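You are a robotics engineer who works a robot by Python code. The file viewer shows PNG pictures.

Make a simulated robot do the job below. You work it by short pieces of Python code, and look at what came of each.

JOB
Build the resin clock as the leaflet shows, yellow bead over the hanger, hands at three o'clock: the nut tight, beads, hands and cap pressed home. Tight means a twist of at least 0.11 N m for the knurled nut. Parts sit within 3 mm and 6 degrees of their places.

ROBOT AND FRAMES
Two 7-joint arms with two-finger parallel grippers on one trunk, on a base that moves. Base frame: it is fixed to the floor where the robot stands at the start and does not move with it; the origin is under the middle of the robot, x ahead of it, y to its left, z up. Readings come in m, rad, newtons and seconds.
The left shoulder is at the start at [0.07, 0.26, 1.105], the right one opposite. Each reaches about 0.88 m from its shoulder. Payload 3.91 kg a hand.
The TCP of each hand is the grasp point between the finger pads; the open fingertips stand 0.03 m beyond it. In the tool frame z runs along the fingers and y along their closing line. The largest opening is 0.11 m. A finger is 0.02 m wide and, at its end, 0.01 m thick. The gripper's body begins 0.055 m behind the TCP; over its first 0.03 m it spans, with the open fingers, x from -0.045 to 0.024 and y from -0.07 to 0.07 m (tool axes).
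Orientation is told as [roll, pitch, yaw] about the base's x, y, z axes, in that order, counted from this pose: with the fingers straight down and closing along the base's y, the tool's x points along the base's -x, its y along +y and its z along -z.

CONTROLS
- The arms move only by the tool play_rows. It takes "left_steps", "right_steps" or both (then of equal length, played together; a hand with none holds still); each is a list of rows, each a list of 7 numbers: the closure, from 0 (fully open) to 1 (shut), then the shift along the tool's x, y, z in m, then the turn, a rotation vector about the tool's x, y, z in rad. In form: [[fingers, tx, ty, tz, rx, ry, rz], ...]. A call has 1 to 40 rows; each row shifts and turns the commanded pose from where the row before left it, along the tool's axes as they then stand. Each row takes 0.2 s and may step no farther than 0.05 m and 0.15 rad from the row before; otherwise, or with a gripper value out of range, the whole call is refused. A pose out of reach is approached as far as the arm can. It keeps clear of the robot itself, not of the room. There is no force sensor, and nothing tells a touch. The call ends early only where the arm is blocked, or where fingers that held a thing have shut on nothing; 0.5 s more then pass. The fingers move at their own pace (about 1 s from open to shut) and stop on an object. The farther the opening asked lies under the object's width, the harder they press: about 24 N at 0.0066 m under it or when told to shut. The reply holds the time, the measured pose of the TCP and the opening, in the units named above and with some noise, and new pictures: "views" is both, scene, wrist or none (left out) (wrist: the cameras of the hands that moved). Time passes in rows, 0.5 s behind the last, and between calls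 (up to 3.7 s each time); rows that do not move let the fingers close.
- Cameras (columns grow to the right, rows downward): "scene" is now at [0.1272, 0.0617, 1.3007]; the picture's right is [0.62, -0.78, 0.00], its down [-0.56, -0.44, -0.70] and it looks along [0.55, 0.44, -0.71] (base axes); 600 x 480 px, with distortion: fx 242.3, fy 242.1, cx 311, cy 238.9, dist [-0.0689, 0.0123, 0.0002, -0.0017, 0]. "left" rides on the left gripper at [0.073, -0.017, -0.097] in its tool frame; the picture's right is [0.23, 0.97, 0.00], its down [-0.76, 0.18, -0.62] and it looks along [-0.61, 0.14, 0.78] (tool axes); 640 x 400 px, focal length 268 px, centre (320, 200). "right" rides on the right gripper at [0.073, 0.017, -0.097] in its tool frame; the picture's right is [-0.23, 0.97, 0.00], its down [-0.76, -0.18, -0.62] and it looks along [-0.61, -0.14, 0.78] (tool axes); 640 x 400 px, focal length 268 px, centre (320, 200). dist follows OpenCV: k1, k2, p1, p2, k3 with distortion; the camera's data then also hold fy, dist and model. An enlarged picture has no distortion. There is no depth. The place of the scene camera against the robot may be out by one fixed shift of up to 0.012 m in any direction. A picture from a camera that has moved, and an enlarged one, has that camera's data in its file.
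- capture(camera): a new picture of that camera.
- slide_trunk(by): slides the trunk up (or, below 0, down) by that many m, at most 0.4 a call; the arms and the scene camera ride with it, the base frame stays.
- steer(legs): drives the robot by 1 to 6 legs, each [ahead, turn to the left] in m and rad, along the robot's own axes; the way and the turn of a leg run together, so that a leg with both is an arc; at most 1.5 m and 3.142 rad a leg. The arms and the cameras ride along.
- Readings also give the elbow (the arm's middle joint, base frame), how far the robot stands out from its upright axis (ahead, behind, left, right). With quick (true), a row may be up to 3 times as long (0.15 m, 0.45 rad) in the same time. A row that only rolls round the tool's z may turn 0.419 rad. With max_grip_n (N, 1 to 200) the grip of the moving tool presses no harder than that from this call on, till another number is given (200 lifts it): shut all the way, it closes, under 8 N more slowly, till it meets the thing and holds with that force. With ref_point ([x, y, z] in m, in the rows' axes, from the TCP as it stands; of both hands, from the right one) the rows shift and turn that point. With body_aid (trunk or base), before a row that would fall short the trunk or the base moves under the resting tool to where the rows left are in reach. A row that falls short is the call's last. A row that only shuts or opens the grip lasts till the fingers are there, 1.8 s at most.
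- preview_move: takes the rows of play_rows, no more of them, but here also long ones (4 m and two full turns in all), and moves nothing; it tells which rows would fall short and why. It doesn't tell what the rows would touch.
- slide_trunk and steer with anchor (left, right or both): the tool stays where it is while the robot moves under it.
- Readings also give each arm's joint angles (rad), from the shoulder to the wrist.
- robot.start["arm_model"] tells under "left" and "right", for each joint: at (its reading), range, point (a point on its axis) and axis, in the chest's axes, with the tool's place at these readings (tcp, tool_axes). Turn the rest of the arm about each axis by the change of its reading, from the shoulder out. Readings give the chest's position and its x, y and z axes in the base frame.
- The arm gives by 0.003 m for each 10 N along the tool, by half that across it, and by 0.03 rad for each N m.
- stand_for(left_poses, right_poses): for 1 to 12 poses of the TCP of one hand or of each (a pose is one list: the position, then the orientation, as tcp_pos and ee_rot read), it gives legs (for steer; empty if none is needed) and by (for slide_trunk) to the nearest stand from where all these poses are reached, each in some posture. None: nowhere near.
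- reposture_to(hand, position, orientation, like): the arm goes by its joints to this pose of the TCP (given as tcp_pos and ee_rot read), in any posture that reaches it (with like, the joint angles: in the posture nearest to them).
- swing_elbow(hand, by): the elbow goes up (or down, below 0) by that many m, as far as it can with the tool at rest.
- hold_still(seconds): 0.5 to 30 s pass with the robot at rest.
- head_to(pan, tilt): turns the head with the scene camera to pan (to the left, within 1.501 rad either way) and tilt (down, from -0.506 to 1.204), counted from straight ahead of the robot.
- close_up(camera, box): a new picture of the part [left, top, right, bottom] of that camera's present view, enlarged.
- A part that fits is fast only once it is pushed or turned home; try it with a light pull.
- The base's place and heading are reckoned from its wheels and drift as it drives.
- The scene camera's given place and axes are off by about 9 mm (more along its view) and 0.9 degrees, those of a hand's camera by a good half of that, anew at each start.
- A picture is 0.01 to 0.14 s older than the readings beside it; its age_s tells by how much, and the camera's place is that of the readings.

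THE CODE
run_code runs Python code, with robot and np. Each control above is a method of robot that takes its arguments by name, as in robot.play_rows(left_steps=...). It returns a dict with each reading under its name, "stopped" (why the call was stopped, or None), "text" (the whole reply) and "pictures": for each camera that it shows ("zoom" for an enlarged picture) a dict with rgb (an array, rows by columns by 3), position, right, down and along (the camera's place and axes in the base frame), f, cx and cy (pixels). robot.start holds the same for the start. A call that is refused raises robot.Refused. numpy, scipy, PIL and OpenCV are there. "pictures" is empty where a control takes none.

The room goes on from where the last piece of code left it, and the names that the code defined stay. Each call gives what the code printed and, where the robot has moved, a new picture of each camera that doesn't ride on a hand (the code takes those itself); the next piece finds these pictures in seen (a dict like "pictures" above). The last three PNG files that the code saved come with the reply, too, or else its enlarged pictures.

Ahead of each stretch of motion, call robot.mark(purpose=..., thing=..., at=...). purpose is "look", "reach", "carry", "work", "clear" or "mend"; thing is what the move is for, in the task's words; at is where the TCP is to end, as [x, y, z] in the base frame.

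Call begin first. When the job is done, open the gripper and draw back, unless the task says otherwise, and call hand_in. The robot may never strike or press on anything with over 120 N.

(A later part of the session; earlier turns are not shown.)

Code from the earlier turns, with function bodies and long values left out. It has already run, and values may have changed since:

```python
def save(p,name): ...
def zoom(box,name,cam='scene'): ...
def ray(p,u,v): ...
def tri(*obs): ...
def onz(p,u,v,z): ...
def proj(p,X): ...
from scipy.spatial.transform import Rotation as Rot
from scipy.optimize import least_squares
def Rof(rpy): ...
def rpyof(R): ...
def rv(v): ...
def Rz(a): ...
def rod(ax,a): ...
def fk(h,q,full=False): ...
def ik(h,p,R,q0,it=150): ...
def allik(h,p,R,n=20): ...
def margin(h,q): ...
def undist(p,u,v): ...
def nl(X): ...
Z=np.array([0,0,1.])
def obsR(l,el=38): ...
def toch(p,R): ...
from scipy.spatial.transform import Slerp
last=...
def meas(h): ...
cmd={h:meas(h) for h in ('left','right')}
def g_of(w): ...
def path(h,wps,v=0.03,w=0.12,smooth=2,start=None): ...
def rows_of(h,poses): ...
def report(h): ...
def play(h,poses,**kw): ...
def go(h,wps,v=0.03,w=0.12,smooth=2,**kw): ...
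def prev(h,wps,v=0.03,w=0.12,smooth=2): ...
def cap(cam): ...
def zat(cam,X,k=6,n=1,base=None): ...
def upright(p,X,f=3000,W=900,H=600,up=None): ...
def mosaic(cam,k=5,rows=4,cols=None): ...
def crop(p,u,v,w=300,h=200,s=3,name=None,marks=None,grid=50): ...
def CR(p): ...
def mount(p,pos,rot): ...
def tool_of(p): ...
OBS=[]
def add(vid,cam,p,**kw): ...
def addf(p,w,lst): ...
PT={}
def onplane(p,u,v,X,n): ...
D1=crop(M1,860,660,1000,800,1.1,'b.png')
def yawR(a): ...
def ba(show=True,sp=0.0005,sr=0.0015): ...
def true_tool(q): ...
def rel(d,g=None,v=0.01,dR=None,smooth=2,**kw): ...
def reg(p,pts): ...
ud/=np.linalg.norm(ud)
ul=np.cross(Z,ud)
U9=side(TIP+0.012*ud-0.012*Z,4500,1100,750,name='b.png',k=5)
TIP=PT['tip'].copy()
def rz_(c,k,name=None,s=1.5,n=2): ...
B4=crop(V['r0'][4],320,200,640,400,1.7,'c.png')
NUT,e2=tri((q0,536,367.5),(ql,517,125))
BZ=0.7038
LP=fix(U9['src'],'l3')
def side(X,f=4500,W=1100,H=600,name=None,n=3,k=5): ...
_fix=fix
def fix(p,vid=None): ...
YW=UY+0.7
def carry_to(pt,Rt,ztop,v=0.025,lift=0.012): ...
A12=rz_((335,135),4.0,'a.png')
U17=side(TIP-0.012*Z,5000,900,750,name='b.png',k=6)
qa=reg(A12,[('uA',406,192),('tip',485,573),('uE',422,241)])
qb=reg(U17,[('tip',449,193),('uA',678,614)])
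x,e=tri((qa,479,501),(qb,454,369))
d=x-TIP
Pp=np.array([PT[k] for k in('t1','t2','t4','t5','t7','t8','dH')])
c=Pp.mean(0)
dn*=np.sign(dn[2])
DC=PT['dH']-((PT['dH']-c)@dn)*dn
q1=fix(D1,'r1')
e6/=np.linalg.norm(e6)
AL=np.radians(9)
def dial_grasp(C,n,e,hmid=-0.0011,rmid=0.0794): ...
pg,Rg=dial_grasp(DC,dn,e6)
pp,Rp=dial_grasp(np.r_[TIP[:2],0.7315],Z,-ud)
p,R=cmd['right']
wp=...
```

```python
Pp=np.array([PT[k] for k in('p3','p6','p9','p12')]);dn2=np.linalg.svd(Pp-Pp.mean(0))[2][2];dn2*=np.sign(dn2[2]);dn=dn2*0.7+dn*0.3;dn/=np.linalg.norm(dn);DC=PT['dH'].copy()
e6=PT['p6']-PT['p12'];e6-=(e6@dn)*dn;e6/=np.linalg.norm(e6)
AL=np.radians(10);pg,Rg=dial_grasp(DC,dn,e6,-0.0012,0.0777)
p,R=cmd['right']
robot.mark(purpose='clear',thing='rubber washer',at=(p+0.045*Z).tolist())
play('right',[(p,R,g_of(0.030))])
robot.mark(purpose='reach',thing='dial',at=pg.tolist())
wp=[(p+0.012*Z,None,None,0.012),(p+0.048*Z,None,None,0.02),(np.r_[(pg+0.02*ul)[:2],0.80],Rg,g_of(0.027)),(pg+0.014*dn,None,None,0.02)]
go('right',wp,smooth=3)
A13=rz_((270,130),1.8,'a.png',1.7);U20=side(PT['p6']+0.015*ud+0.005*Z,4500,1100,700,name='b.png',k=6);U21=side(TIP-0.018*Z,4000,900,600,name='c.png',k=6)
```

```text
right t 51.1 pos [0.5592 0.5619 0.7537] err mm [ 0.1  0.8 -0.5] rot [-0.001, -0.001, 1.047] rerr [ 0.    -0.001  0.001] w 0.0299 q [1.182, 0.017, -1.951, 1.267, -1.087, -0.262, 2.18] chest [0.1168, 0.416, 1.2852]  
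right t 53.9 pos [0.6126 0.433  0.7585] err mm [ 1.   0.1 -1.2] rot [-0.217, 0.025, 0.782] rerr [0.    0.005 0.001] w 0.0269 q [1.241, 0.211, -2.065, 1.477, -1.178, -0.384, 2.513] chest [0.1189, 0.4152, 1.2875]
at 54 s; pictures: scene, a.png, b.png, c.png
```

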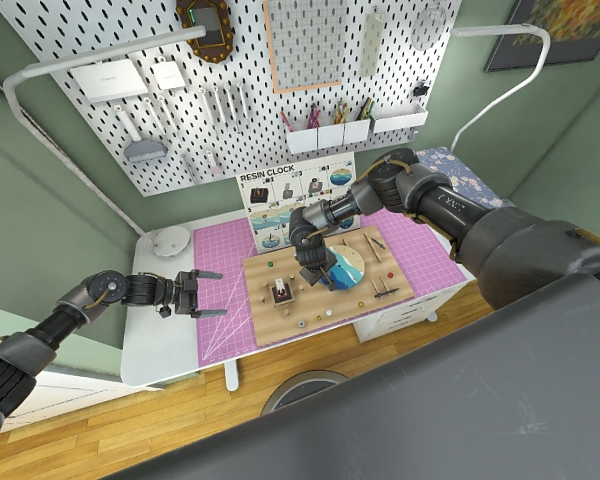

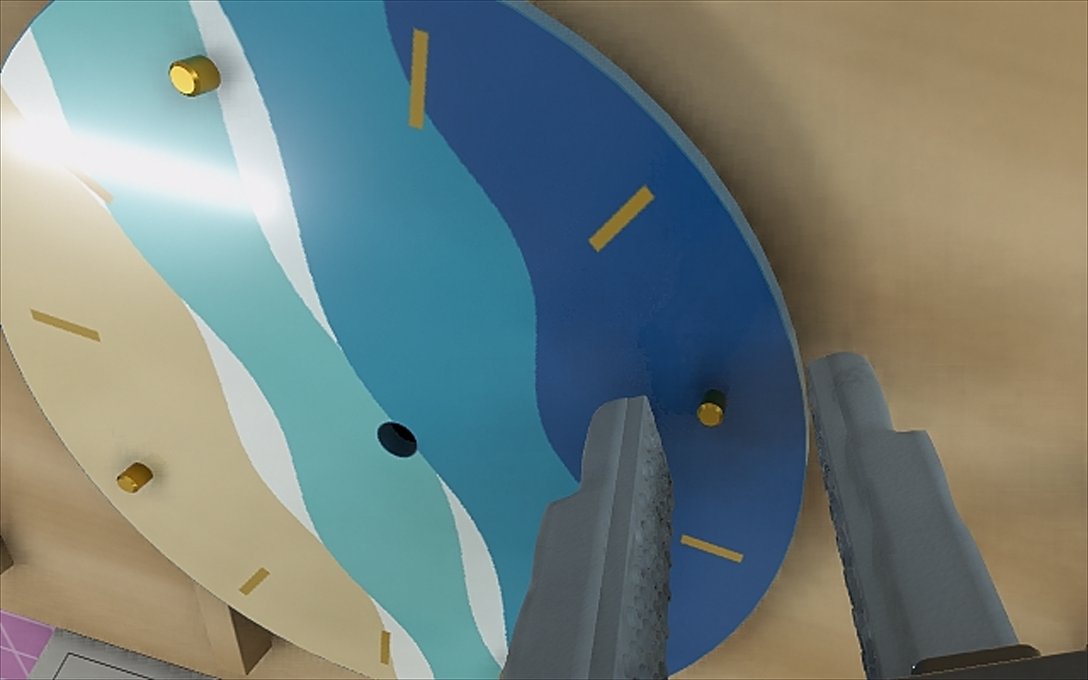

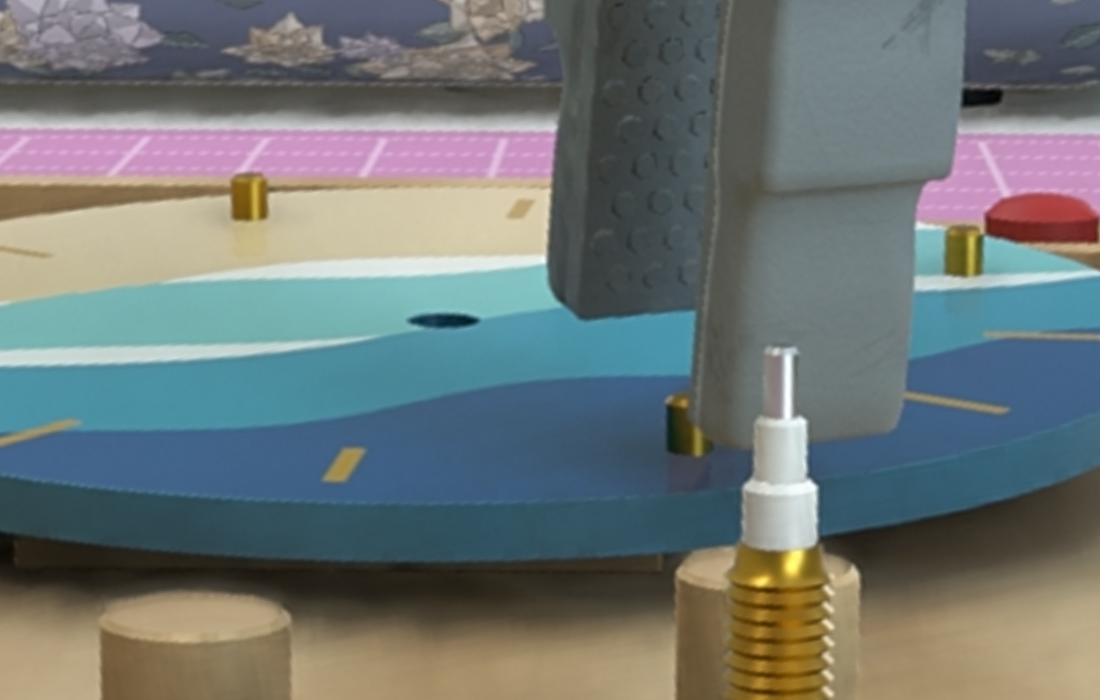

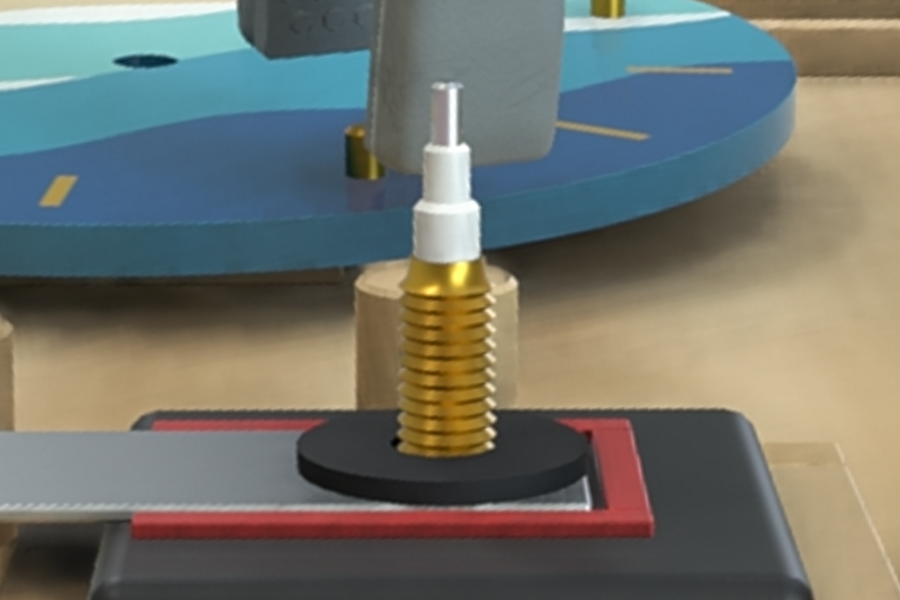

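```python
def add(vid,cam,p,**kw):
    s=p.get('src',p);C=CR(s);s0=U9['src'] if p.get('fixed') else s
    for k,(u,v) in kw.items():
        o,d=ray(p,u,v);OBS[:]=[x for x in OBS if not(x[0]==vid and x[2]==k)];OBS.append((vid,cam,k,np.array(s0['position']),CR(s0),C.T@d))
add('r4','right',A13,t4=(419,79),t5=(621,218),t7=(712,548),dH=(397.5,439.5),p6=(709,414),p3=(183,77),p12=(126,482),t1=(65,325),t11=(254,581),fb4=(672,478))
add('r1','right',D1,t11=(572,798))
add('l4','left',U20,p12=(249,175),dH=(444,320),t7=(344,465),p3=(964,228),t1=(520,209),tip=(781,347),fb4=(578,321),p6=(689,398))
add('l4','left',U21,uA=(631,420),uB=(654,522),uC=(132,524),t4=(680,70))
ba(['dH','p3','p6','p9','p12','t1','t2','t4','t5','t7','t8','t11','fb4','tip'],sp=0.0007,sr=0.002)
TIP=PT['tip'].copy();LP=_fix(U9['src'],'l4')
Pp=np.array([PT[k] for k in('t1','t4','t5','t7','dH')]+[PT[k]-0.0053*dn for k in('p3','p6','p9','p12')]);c=Pp.mean(0);dn=np.linalg.svd(Pp-c)[2][2];dn*=np.sign(dn[2]);print(dn,(Pp-c)@dn*1e3)
DC=PT['dH'].copy();e6=PT['p6']-PT['p12'];e6-=(e6@dn)*dn;e6/=np.linalg.norm(e6)
pt_,Rt=true_tool(fix(A13,'r4'));print(pt_+Rt@[-0.00975,-0.0143,0.03],PT['fb4'])
pg,Rg=dial_grasp(DC,dn,e6,-0.0012,0.0777);print(pg-pt_,Rot.from_matrix(Rg@Rt.T).as_rotvec())
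```

```text
cost 72.29483133675095 hw,po [9.7493 0.8082]
R [-6.9  1.6 -0.7  3.2  1.3 -1.7] [0.3 0.3 0.5 1.9 1.8 1.3]
L [ 4.  -0.3 -1.8 -3.6 -2.3 17.2] [1.  0.9 0.9 1.9 2.1 2.1]
l1 [ 0.23  0.24  0.24 -1.28 -0.28 -0.89]
l2 [ 0.82 -0.43  0.3  -0.6  -0.07 -0.69]
l3 [-0.36  0.31 -0.34  0.87 -0.33  0.46]
l4 [-0.56 -0.03 -0.23  1.15 -0.08  1.02]
r0 [ 0.33  0.24  0.38 -0.14 -0.82 -0.26]
r1 [-0.43  0.28 -1.   -0.06 -1.83  0.85]
r2 [-0.43 -0.33  1.27 -0.49  0.68  0.24]
r3 [ 0.01 -0.25 -0.19 -1.04  1.52 -0.9 ]
r4 [ 0.43 -0.04 -0.28 -0.17  0.85  0.79]
finger res [0.18 0.16 0.12 0.12 0.15 0.4  0.12]
dH [0.6703 0.3724 0.7216] [0.6 0.5 0.8] [0.09 0.1  0.11 0.1  0.2 ]
fb4 [0.6323 0.4235 0.7311] [0.6 0.4 0.8] [0.13 0.56]
p12 [0.7198 0.3224 0.7303] [0.7 0.6 0.8] [0.17 0.33 0.18 0.15 0.38]
p3 [0.6198 0.3226 0.7287] [0.6 0.6 0.8] [0.03 0.23 0.07 0.04 0.09]
p6 [0.6202 0.4228 0.7239] [0.5 0.4 0.7] [0.14 0.19 0.37 0.11 0.16 0.1 ]
p9 [0.7203 0.4227 0.7256] [0.6 0.5 0.8] [0.1  0.17]
t1 [0.6888 0.3027 0.7253] [0.7 0.6 0.8] [0.11 0.11 0.03 0.27]
t11 [0.7396 0.3537 0.7238] [1.  0.6 0.9] [0.01 0.01]
t2 [0.6515 0.3026 0.7244] [0.8 0.7 1.1] [0.02 0.05]
t4 [0.6005 0.3539 0.7211] [0.6 0.5 0.8] [0.07 0.1  0.21 0.06 0.12]
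t5 [0.6007 0.3912 0.7194] [0.5 0.5 0.8] [0.13 0.04 0.15 0.05 0.04]
t7 [0.652  0.442  0.7179] [0.5 0.4 0.7] [0.07 0.14 0.19 0.1  0.12 0.19]
t8 [0.6892 0.4419 0.7189] [1.1 0.5 1.4] [0.03 0.1 ]
tip [0.5614 0.5653 0.7556] [0.5 0.4 0.7] [0.03 0.06 0.05 0.06 0.08 0.13]
[-0.0184  0.0476  0.9987] [-0.0643 -0.1728 -0.1338 -0.0836 -0.0664  0.276   0.2006  0.0663 -0.0219]
[0.6327 0.4242 0.7323] [0.6323 0.4235 0.7311]
[-0.0004  0.0003 -0.0127] [-0.0014 -0.0069 -0.0018]
at 54 s; pictures: none, as the robot has not moved
```

```python
p,R=cmd['right'];d=pg-pt_;d[2]=-0.0124
go('right',[(p+d,rv([-0.001,-0.005,-0.001])@R,None)],v=0.005)
A14=rz_((335,135),4,'a.png');U22=side(PT['p6']+0.004*ud+0.002*Z,7000,1100,700,name='b.png',k=6)
```

```text
right t 55.0 pos [0.6113 0.4337 0.7465] err mm [ 0.1  0.5 -0.8] rot [-0.224, 0.019, 0.782] rerr [0.001 0.001 0.002] w 0.0269 q [1.216, 0.201, -2.073, 1.442, -1.155, -0.4, 2.494] chest [0.1187, 0.4155, 1.2875]
at 55 s; pictures: scene, a.png, b.png
```

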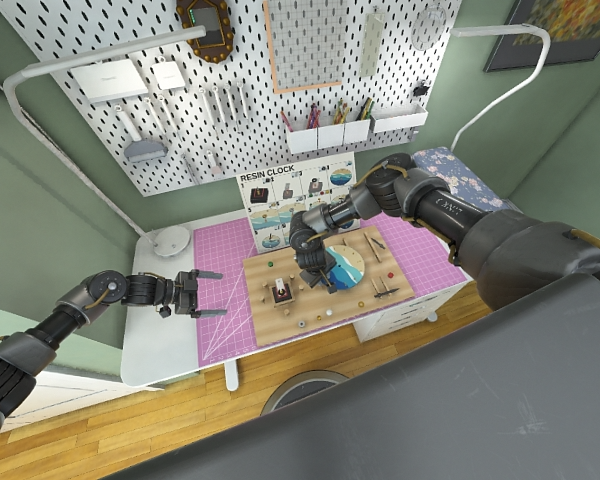

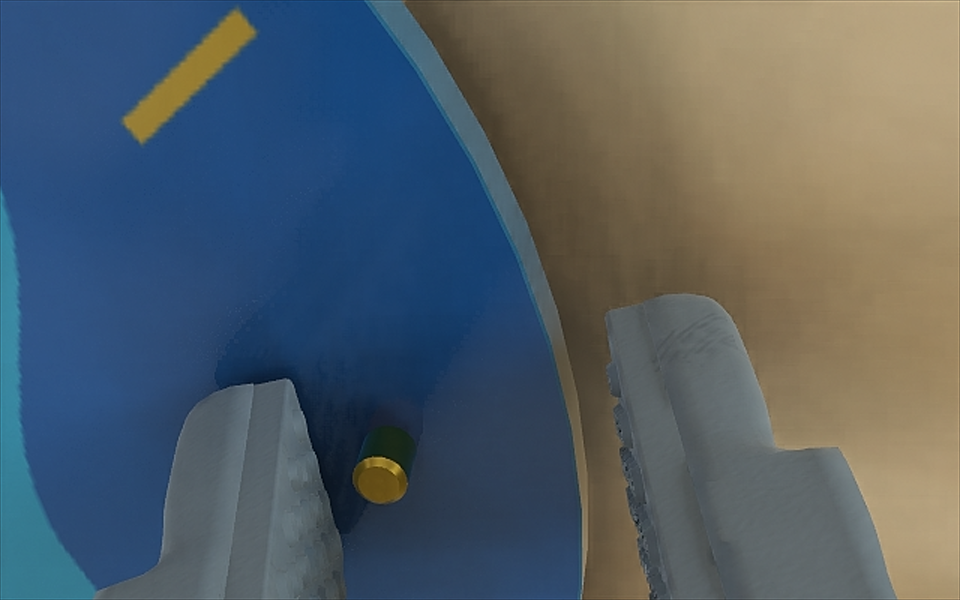

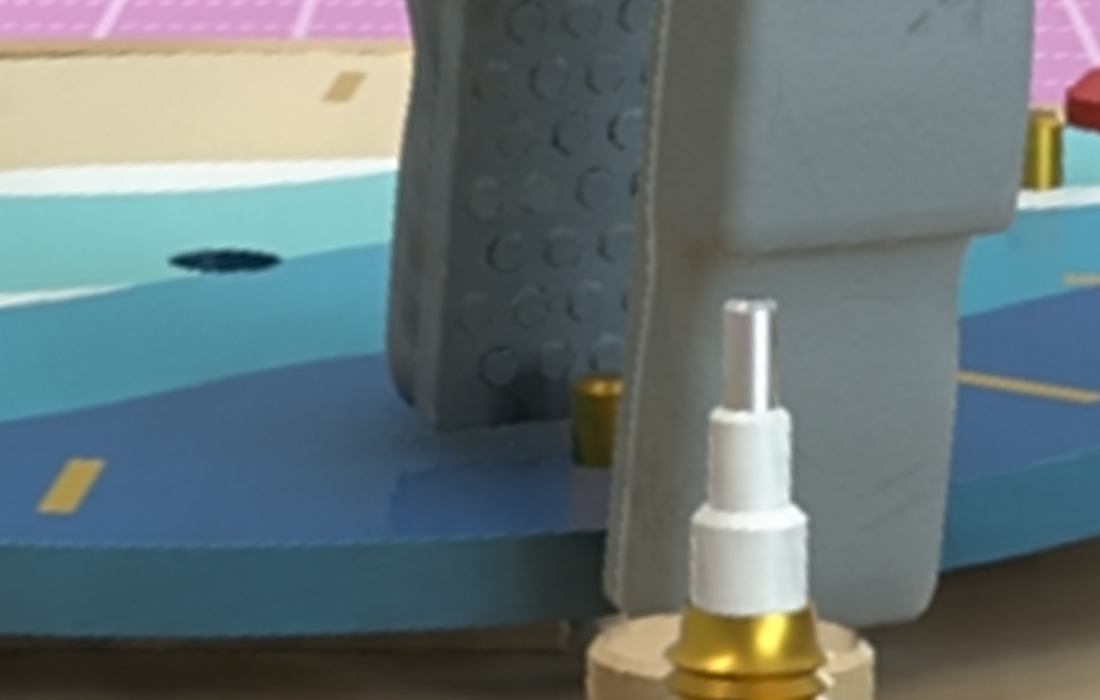

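```python
p,R=cmd['right'];p=p+0.0003*Z
play('right',[(p,R,1.0)],max_grip_n=24)
U23=side(DC+0.005*Z,2600,1100,450,name='a.png',k=4.5)
if last['right_width']>0.014:
    robot.mark(purpose='carry',thing='dial',at=pp.tolist())
    rel(0.02*Z,v=0.004)
    U24=side(DC+0.015*Z,2600,1100,450,name='b.png',k=4.5);A15=rz_((270,130),1.8,'c.png',1.7)
```

```text
right t 55.8 pos [0.6113 0.4323 0.746 ] err mm [ 0.1 -0.9 -1.6] rot [-0.221, 0.02, 0.783] rerr [0.002 0.004 0.003] w 0.0195 q [1.216, 0.202, -2.072, 1.445, -1.155, -0.4, 2.496] chest [0.1189, 0.4156, 1.2875]  
right t 57.3 pos [0.6119 0.4342 0.7676] err mm [0.7 1.  0. ] rot [-0.225, 0.017, 0.78] rerr [ 0.001 -0.001  0.   ] w 0.0195 q [1.25, 0.213, -2.051, 1.504, -1.208, -0.4, 2.543] chest [0.1187, 0.4142, 1.2864]
at 57 s; pictures: scene, a.png, b.png, c.png
```

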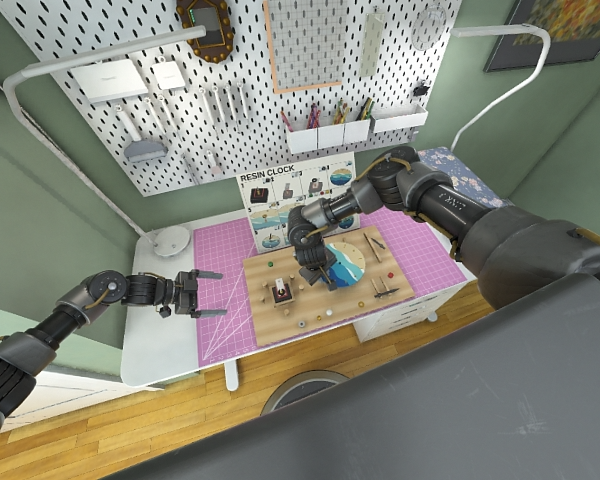

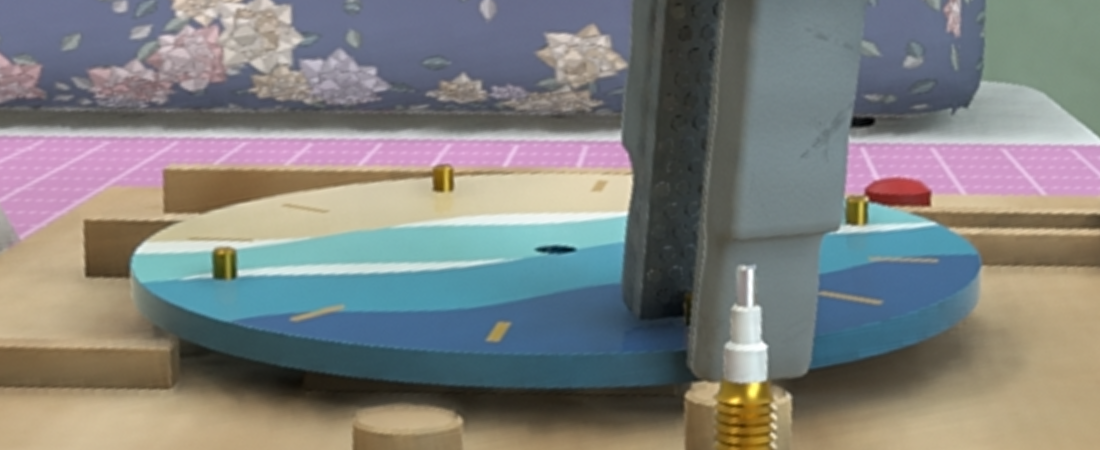

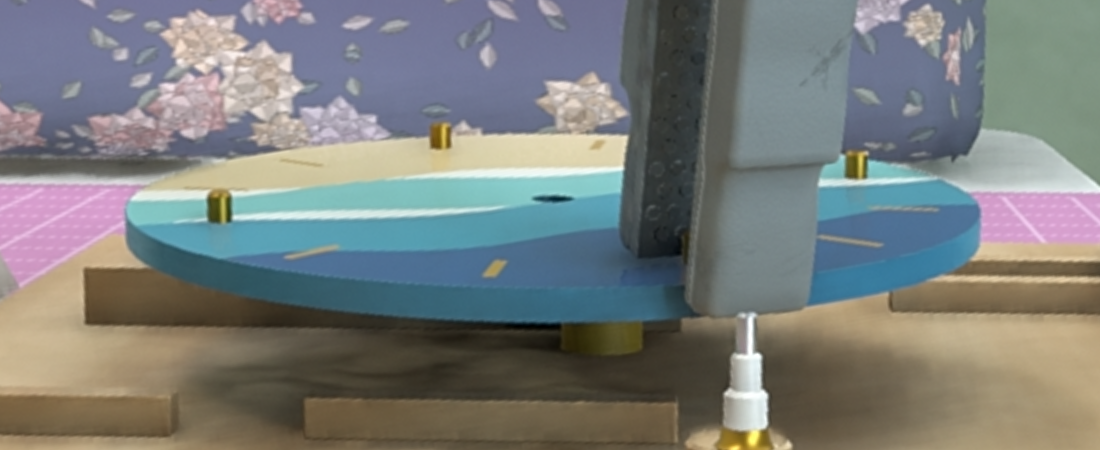

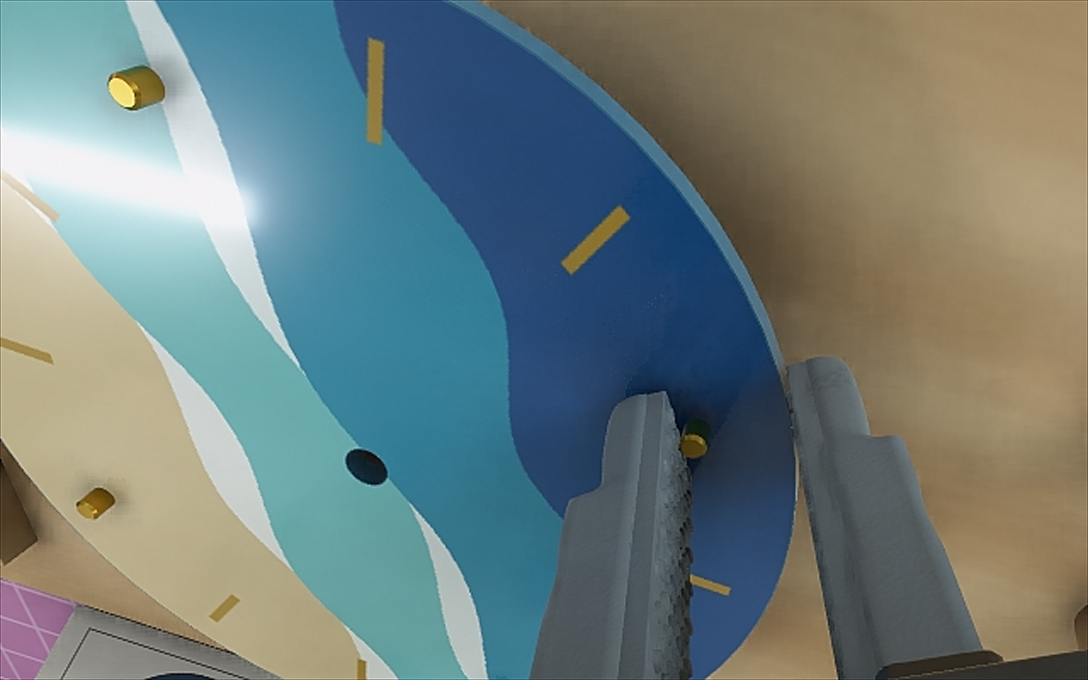

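```python
Rd=np.column_stack([np.cross(-e6,dn),-e6,dn])
for k in('t1','t4','t5','t7','t8','t11','p3','p6','p9','p12'): v=Rd.T@(PT[k]-DC);print(k,(v*1e3).round(1),round(np.hypot(*v[:2])*1e3,1),round(np.degrees(np.arctan2(v[0],v[1])),1))
DM={'dH':np.zeros(3)}
for i in range(1,13):
    a=np.radians(30*i);DM[('p' if i%3==0 else 't')+str(i)]=np.array([np.sin(a),np.cos(a),0])*(0.0708 if i%3==0 else 0.072)+Z*(0.0055 if i%3==0 else 0)
def fit_body(model,obs,C0,Rb0):
    def res(x):
        Rb=rv(x[3:])@Rb0;out=[]
        for q,d_ in obs:
            for k,(u,v) in d_.items():
                o,d=ray(q,u,v);w=x[:3]+Rb@model[k]-o;out.append((w-(w@d)*d)/(0.3+np.linalg.norm(w))*0.5)
        return np.ravel(out)*1e3
    s=least_squares(res,np.r_[C0,0,0,0]);print('fit res',np.linalg.norm(s.fun.reshape(-1,3),axis=1).round(2))
    return s.x[:3],rv(s.x[3:])@Rb0
qa=fix(A15);C1,Rd1=fit_body(DM,[(qa,dict(t4=(375,91),t5=(595,240),p3=(121,90),p12=(87,509),dH=(366,467),p6=(695,446),t11=(224,608)))],DC,Rd)
pt_,Rt=true_tool(qa);Ct=Rt.T@(C1-pt_);Rdt=Rt.T@Rd1;print(C1,Rd1[:,2],Ct)
RD=np.column_stack([-ul,ud,Z])
Rp=RD@Rdt.T;pp=np.r_[TIP[:2],TIP[2]+0.006+0.004]-Rp@Ct;print(pp,rpyof(Rp))
p,R=cmd['right'];sl=Slerp([0,1],Rot.from_matrix([R,Rp]))
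a=p+(pp-p)*0.2;a[2]=pp[2]+0.01
go('right',[(a,sl(0.2).as_matrix(),None,0.012),(pp+0.01*Z,Rp,None,0.016),(pp,None,None,0.005)],w=0.1,smooth=4)
A16=rz_((270,130),1.8,'a.png',1.7);U25=side(TIP-0.005*Z,1900,1200,450,name='b.png',k=3.4);A17=rz_(proj(fix(cap('right')|{'cam':'right'}),TIP+0.01*Z),6,'c.png')
```

```text
t1 [36.  62.6  0. ] 72.2 29.9
t4 [ 62.6 -36.   -0.1] 72.2 119.9
t5 [ 36.2 -62.4  -0.1] 72.1 149.9
t7 [-36.1 -62.4  -0. ] 72.1 -150.0
t8 [-62.4 -36.1   0.2] 72.1 -120.1
t11 [-36.1  62.1   0. ] 71.8 -30.1
p3 [71.1  0.1  5.6] 71.1 89.9
p6 [  0.2 -70.9   5.6] 70.9 179.9
p9 [-70.8  -0.3   5.4] 70.9 -90.3
p12 [ 0.2 70.7  5.3] 70.7 0.1
fit res [0.12 0.16 0.1  0.26 0.17 0.25 0.14]
[0.6694 0.3722 0.7428] [-0.0167  0.0486  0.9987] [ 0.001  -0.0763  0.0422]
[0.4835 0.5381 0.7935] [-0.1784 -0.0071  1.9164]
right t 61.5 pos [0.4844 0.5386 0.7933] err mm [ 0.9  0.5 -0.2] rot [-0.178, -0.009, 1.918] rerr [0.002 0.001 0.002] w 0.0195 q [1.302, -0.049, -2.142, 1.744, -1.105, -0.532, 1.848] chest [0.1188, 0.4141, 1.286]
at 62 s; pictures: scene, a.png, b.png, c.png
```

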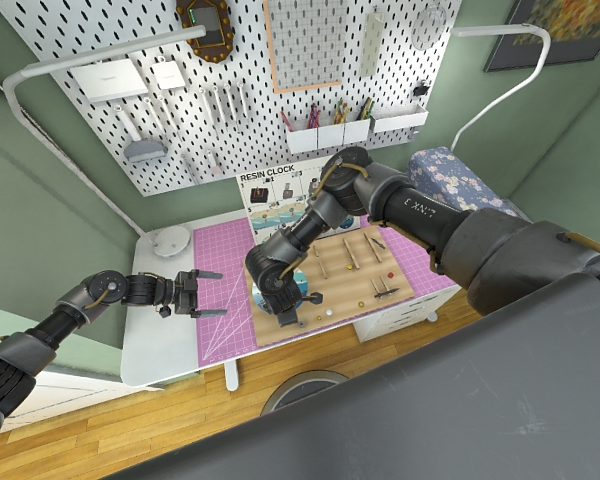

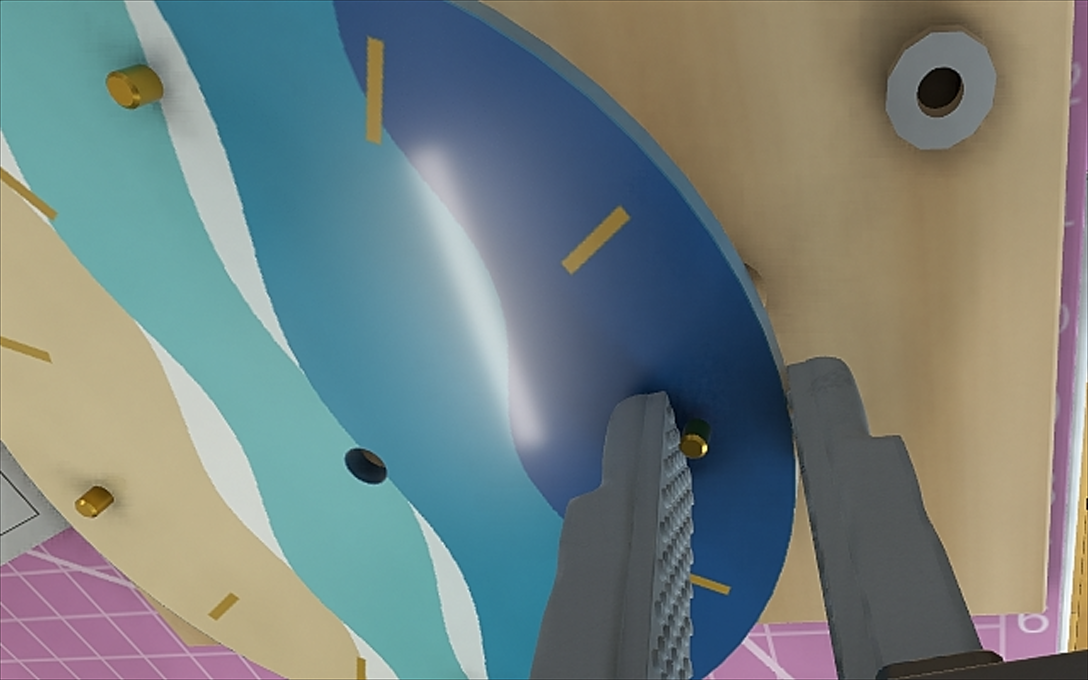

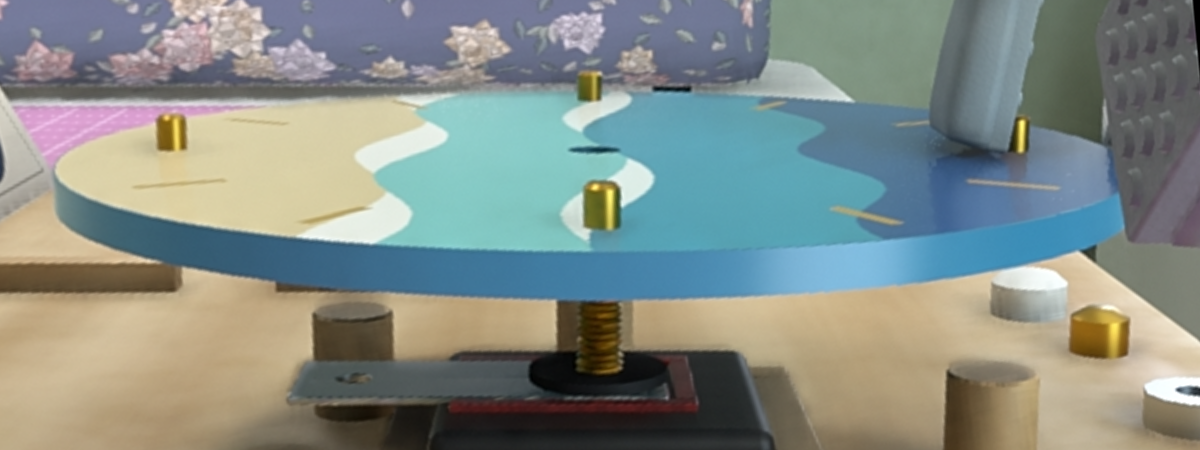

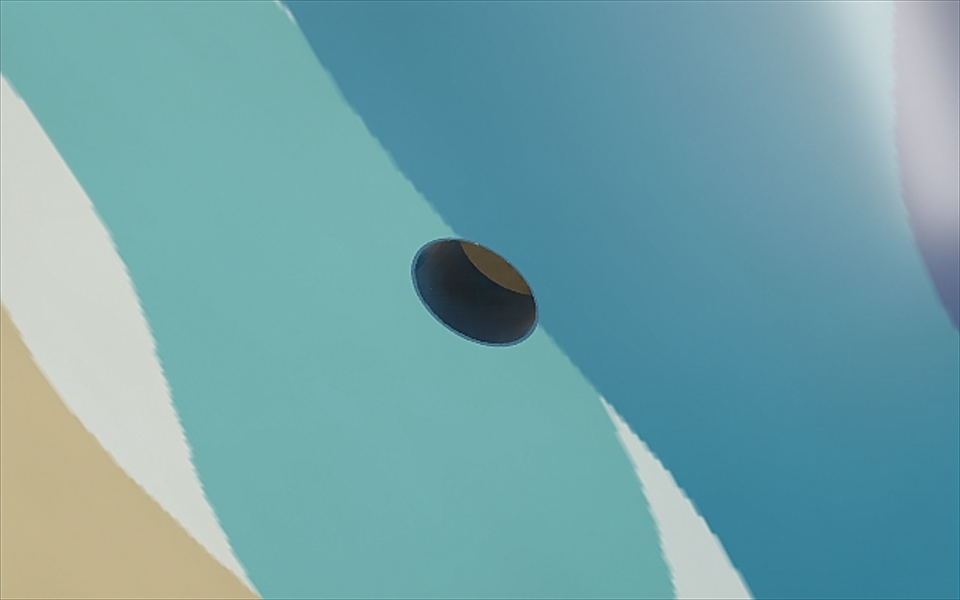

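```python
qa=reg(A16,[(NUT+0.0003*Z,939,92)]);qb=reg(U25,[('uA',690,355),('uB',698,404),('uC',450,405)]);print(qa['shift'],qb['shift'])
oL=dict(dH=(594,149),p12=(171,117),p9=(601,184),p3=(589,73),t11=(179,184),t10=(336,215),t8=(866,216),t7=(1013,184),t1=(259,121),t4=(770,105),t2=(407,104))
oR=dict(t4=(374.5,90),t5=(595,240),p3=(119,89),p12=(85,507),dH=(365.5,466),p6=(695,446),t11=(223,606))
for ob in([(qa,oR)],[(qb,oL)],[(qa,oR),(qb,oL)]):
    C1,Rd1=fit_body(DM,ob,TIP+0.01*Z,RD);d=C1-TIP;print(d@ud*1e3,d@ul*1e3,C1[2],Rot.from_matrix(Rd1@RD.T).as_rotvec())
def move_body(C,Rb,C2,Rb2):
    p,R=cmd['right'];dR=Rb2@Rb.T;return C2+dR@(p-C),dR@R
if np.linalg.norm(d[:2])<0.003:
    p2,R2_=move_body(C1,Rd1,np.r_[TIP[:2],0.7475],RD)
    go('right',[(p2+(C1[2]-0.7475-0.003)*Z,R2_,None),(p2,None,None)],v=0.004)
    U26=side(TIP-0.012*Z,5000,1000,600,name='a.png',k=6);A18=rz_(proj(fix(cap('right')|{'cam':'right'}),TIP-0.008*Z),6,'b.png');U27=side(TIP-0.015*Z,1900,1200,450,name='c.png',k=3.4)
```

```text
[-0.0007 -0.0006 -0.    ] [ 0.0004 -0.0005 -0.0004]
fit res [0.13 0.19 0.13 0.29 0.16 0.25 0.15]
0.5049498260115681 -0.18481195898895428 0.7638494773371727 [-0.0052 -0.002  -0.0025]
fit res [0.05 0.11 0.21 0.05 0.06 0.05 0.15 0.01 0.33 0.15 0.42]
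1.1970695961186772 -0.41054647510248726 0.763161476091453 [ 0.0011 -0.003  -0.0006]
fit res [0.19 0.12 0.38 0.3  0.2  0.63 0.09 0.13 0.1  0.23 0.2  0.03 0.09 0.1  0.16 0.26 0.08 0.53]
1.0922966744564953 0.07944393876695639 0.7632496365229765 [ 0.0006 -0.0027 -0.002 ]
right t 63.0 pos [0.4832 0.5383 0.7788] err mm [0.6 0.8 0.8] rot [-0.175, -0.009, 1.919] rerr [0.001 0.001 0.001] w 0.0195 q [1.271, -0.049, -2.155, 1.703, -1.077, -0.541, 1.81] chest [0.1188, 0.4141, 1.286]
at 63 s; pictures: scene, a.png, b.png, c.png
```

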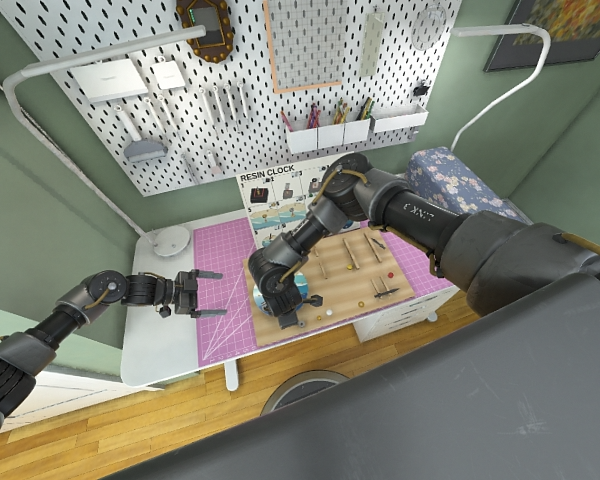

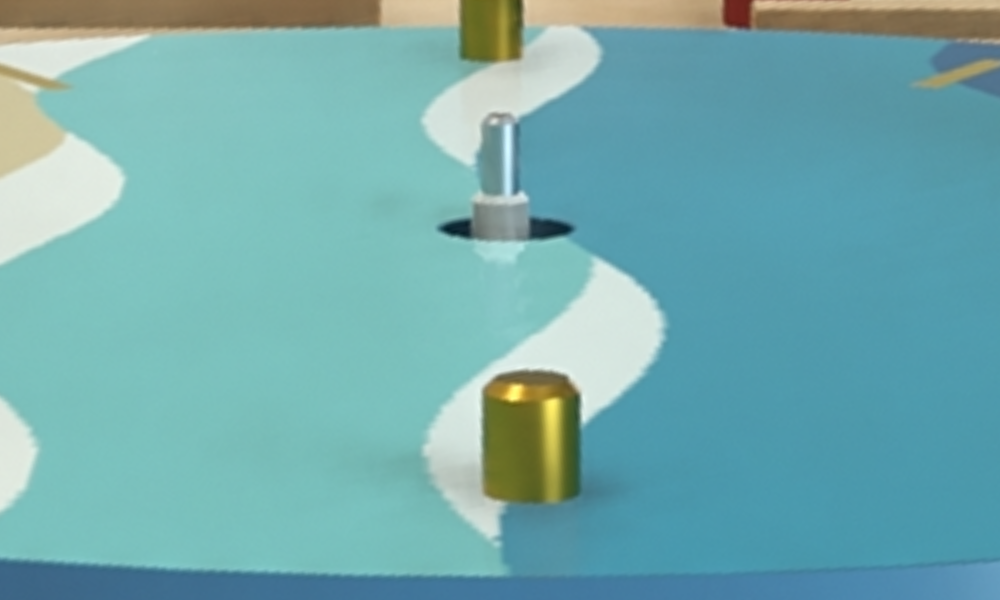

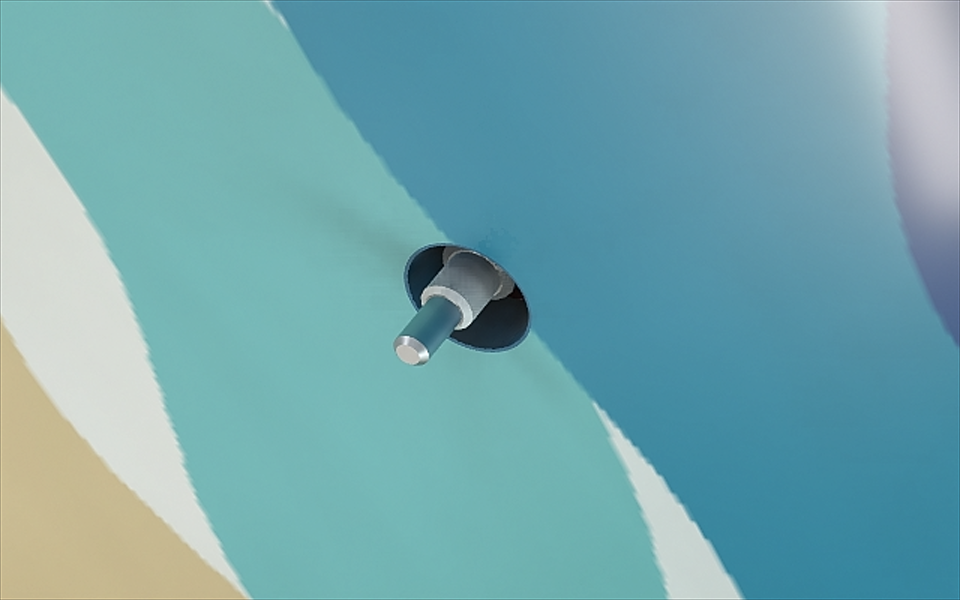

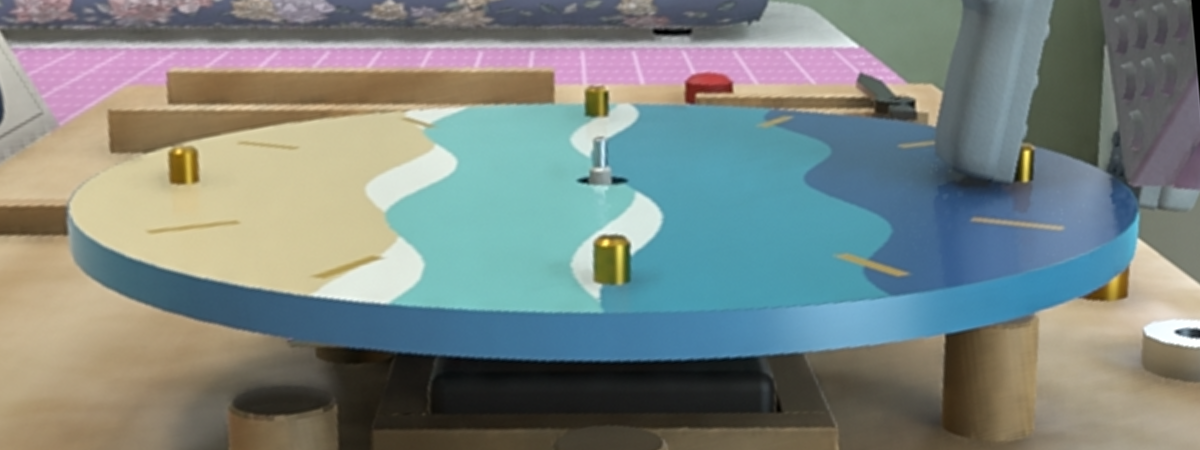

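```python
qa=reg(A18,[('tip',407,354)]);qb=reg(U26,[('tip',500,115)])
x,e=tri((qa,468,297),(qb,506,229));d=x-TIP;print(e,d@ud*1e3,d@ul*1e3,x[2])
p,R=cmd['right'];p=p-np.r_[d[:2],0]*0.9
go('right',[(p-0.002*Z,None,None),(p-(x[2]-0.7315)*Z,None,None)],v=0.003)
U26=side(TIP-0.018*Z,5000,1000,600,name='a.png',k=6);U27=side(TIP-0.025*Z,1900,1200,450,name='c.png',k=3.4);A16=rz_((270,130),1.8,'b.png',1.7)
```

```text
[0.0001, 0.0001] -0.41639876129198666 0.5207171692572605 0.7481660705152616
right t 64.6 pos [0.4833 0.538  0.762 ] err mm [0.2 0.8 0.7] rot [-0.175, -0.009, 1.919] rerr [0.001 0.001 0.001] w 0.0195 q [1.237, -0.047, -2.169, 1.656, -1.04, -0.553, 1.761] chest [0.1187, 0.4142, 1.286]
at 65 s; pictures: scene, a.png, c.png, b.png
```

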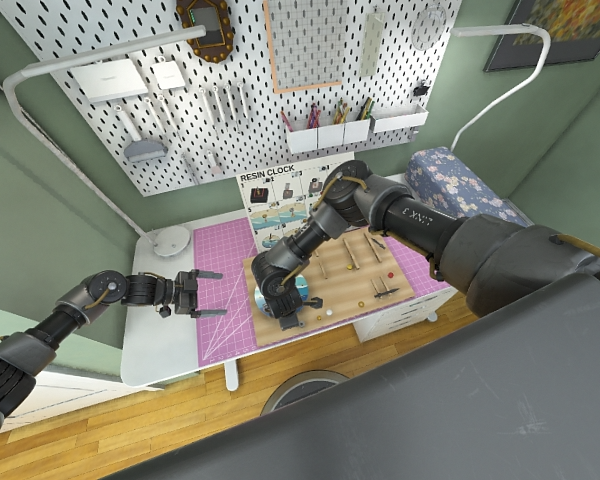

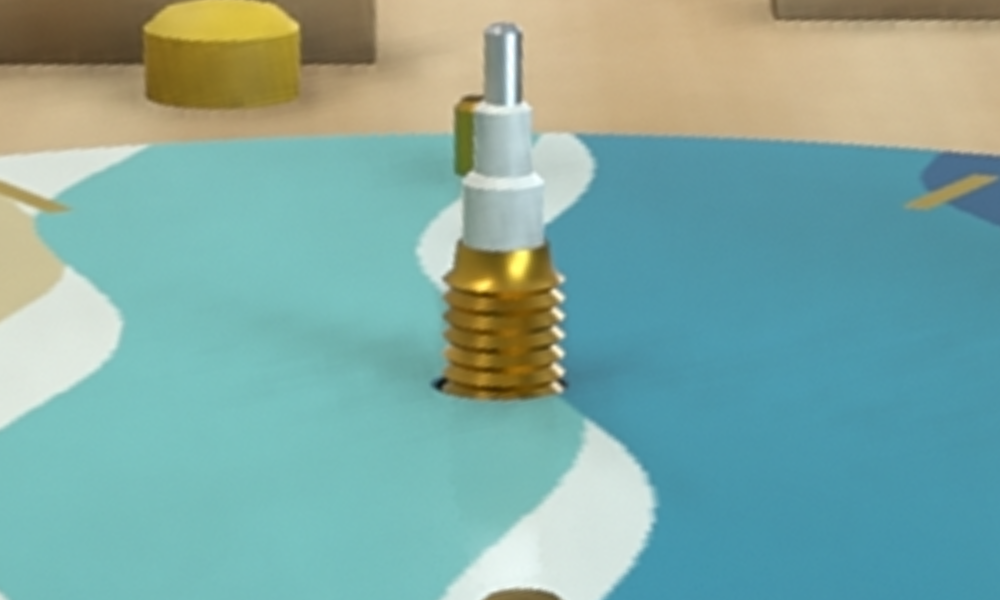

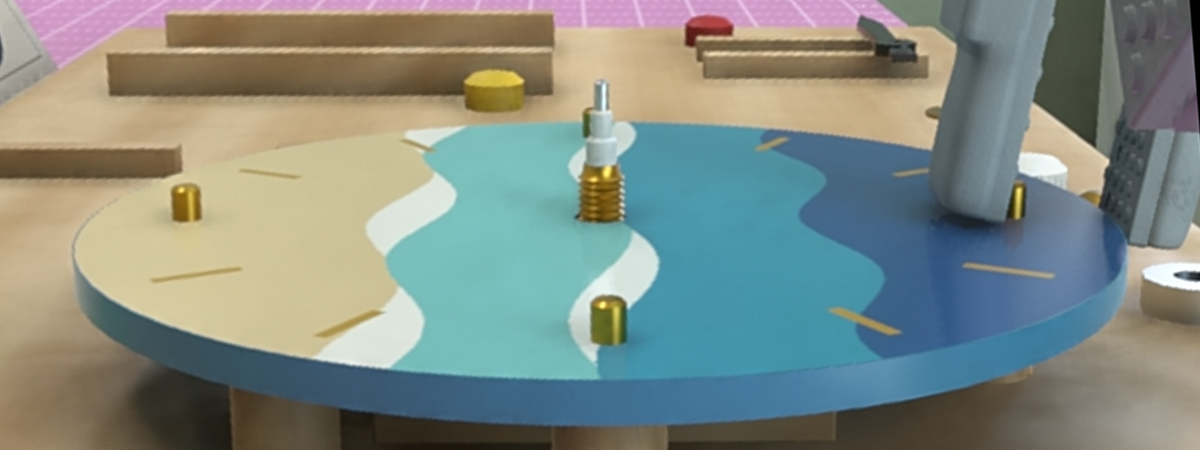

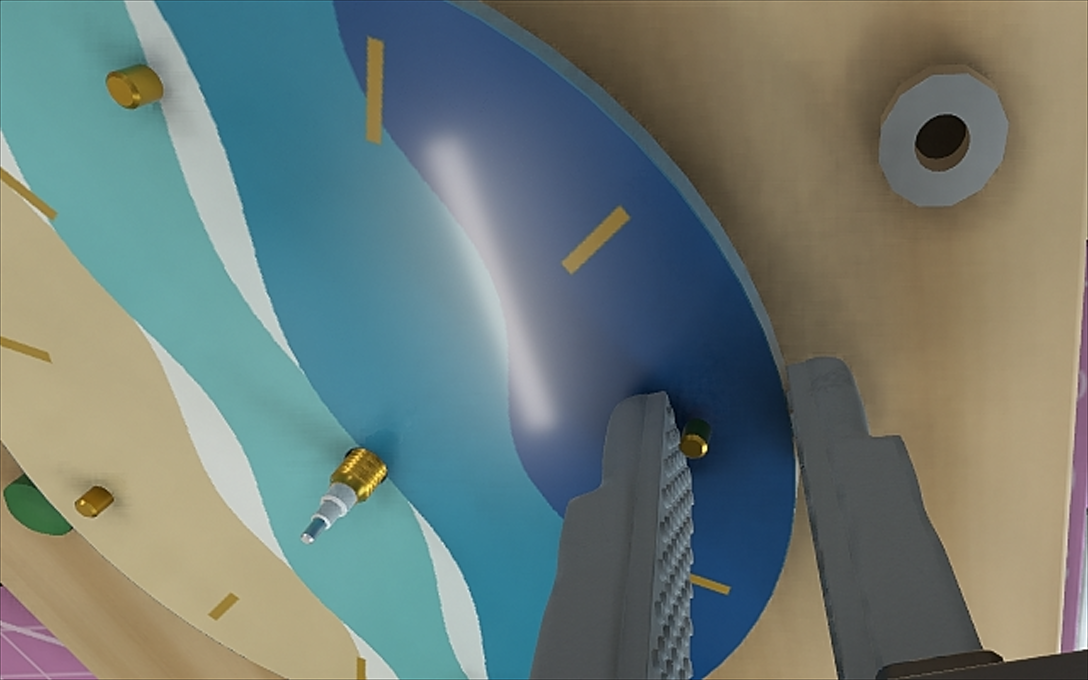

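```python
qb=reg(U27,[('tip',601,81)])
oL=dict(dH=(600,217),p12=(186,187),p9=(608,300),t11=(197,274),t10=(349,324),t8=(865,321),t7=(1009,270),t1=(270,173),t4=(771,144),t2=(417,145))
C1,Rd1=fit_body(DM,[(qb,oL)],TIP-0.02*Z,RD);d=C1-TIP;print(d@ud*1e3,d@ul*1e3,C1[2],Rot.from_matrix(Rd1@RD.T).as_rotvec())
BRASS=onz(fix(B4,'r0'),708,261,BZ+0.0012)
p,R=cmd['right']
robot.mark(purpose='clear',thing='dial',at=(p+0.03*Z).tolist())
play('right',[(p-0.0003*Z,R,1.0),(p-0.0003*Z,R,g_of(0.029))])
robot.mark(purpose='reach',thing='brass washer',at=[BRASS[0],BRASS[1],BZ+0.03])
pt=np.r_[BRASS[:2],BZ+0.042]
go('right',carry_to(pt,yawR(YW),0.785,0.03),smooth=3)
A19=rz_((335,125),4,'a.png');U28=side(BRASS+0.006*Z,8000,1000,600,name='b.png',k=6);U27=side(TIP-0.025*Z,1900,1200,450,name='c.png',k=3.4)
```

```text
fit res [0.04 0.09 0.15 0.04 0.16 0.14 0.05 0.2  0.08 0.18]
0.1281747629083998 -0.5678470342143727 0.7318541424381892 [ 0.001   0.0007 -0.0018]
right t 65.5 pos [0.483  0.5383 0.7615] err mm [-0.1  1.1  0.5] rot [-0.175, -0.009, 1.919] rerr [0.001 0.001 0.001] w 0.0286 q [1.236, -0.049, -2.169, 1.655, -1.04, -0.553, 1.761] chest [0.1186, 0.4141, 1.286]  
right t 69.4 pos [0.5378 0.3014 0.7455] err mm [ 0.6 -0.8 -0.3] rot [0.002, 0.003, 1.048] rerr [-0.002  0.003  0.002] w 0.0286 q [1.169, 0.644, -2.14, 1.909, -0.867, -0.55, 2.077] chest [0.1197, 0.4152, 1.2853]
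at 69 s; pictures: scene, a.png, b.png, c.png
```

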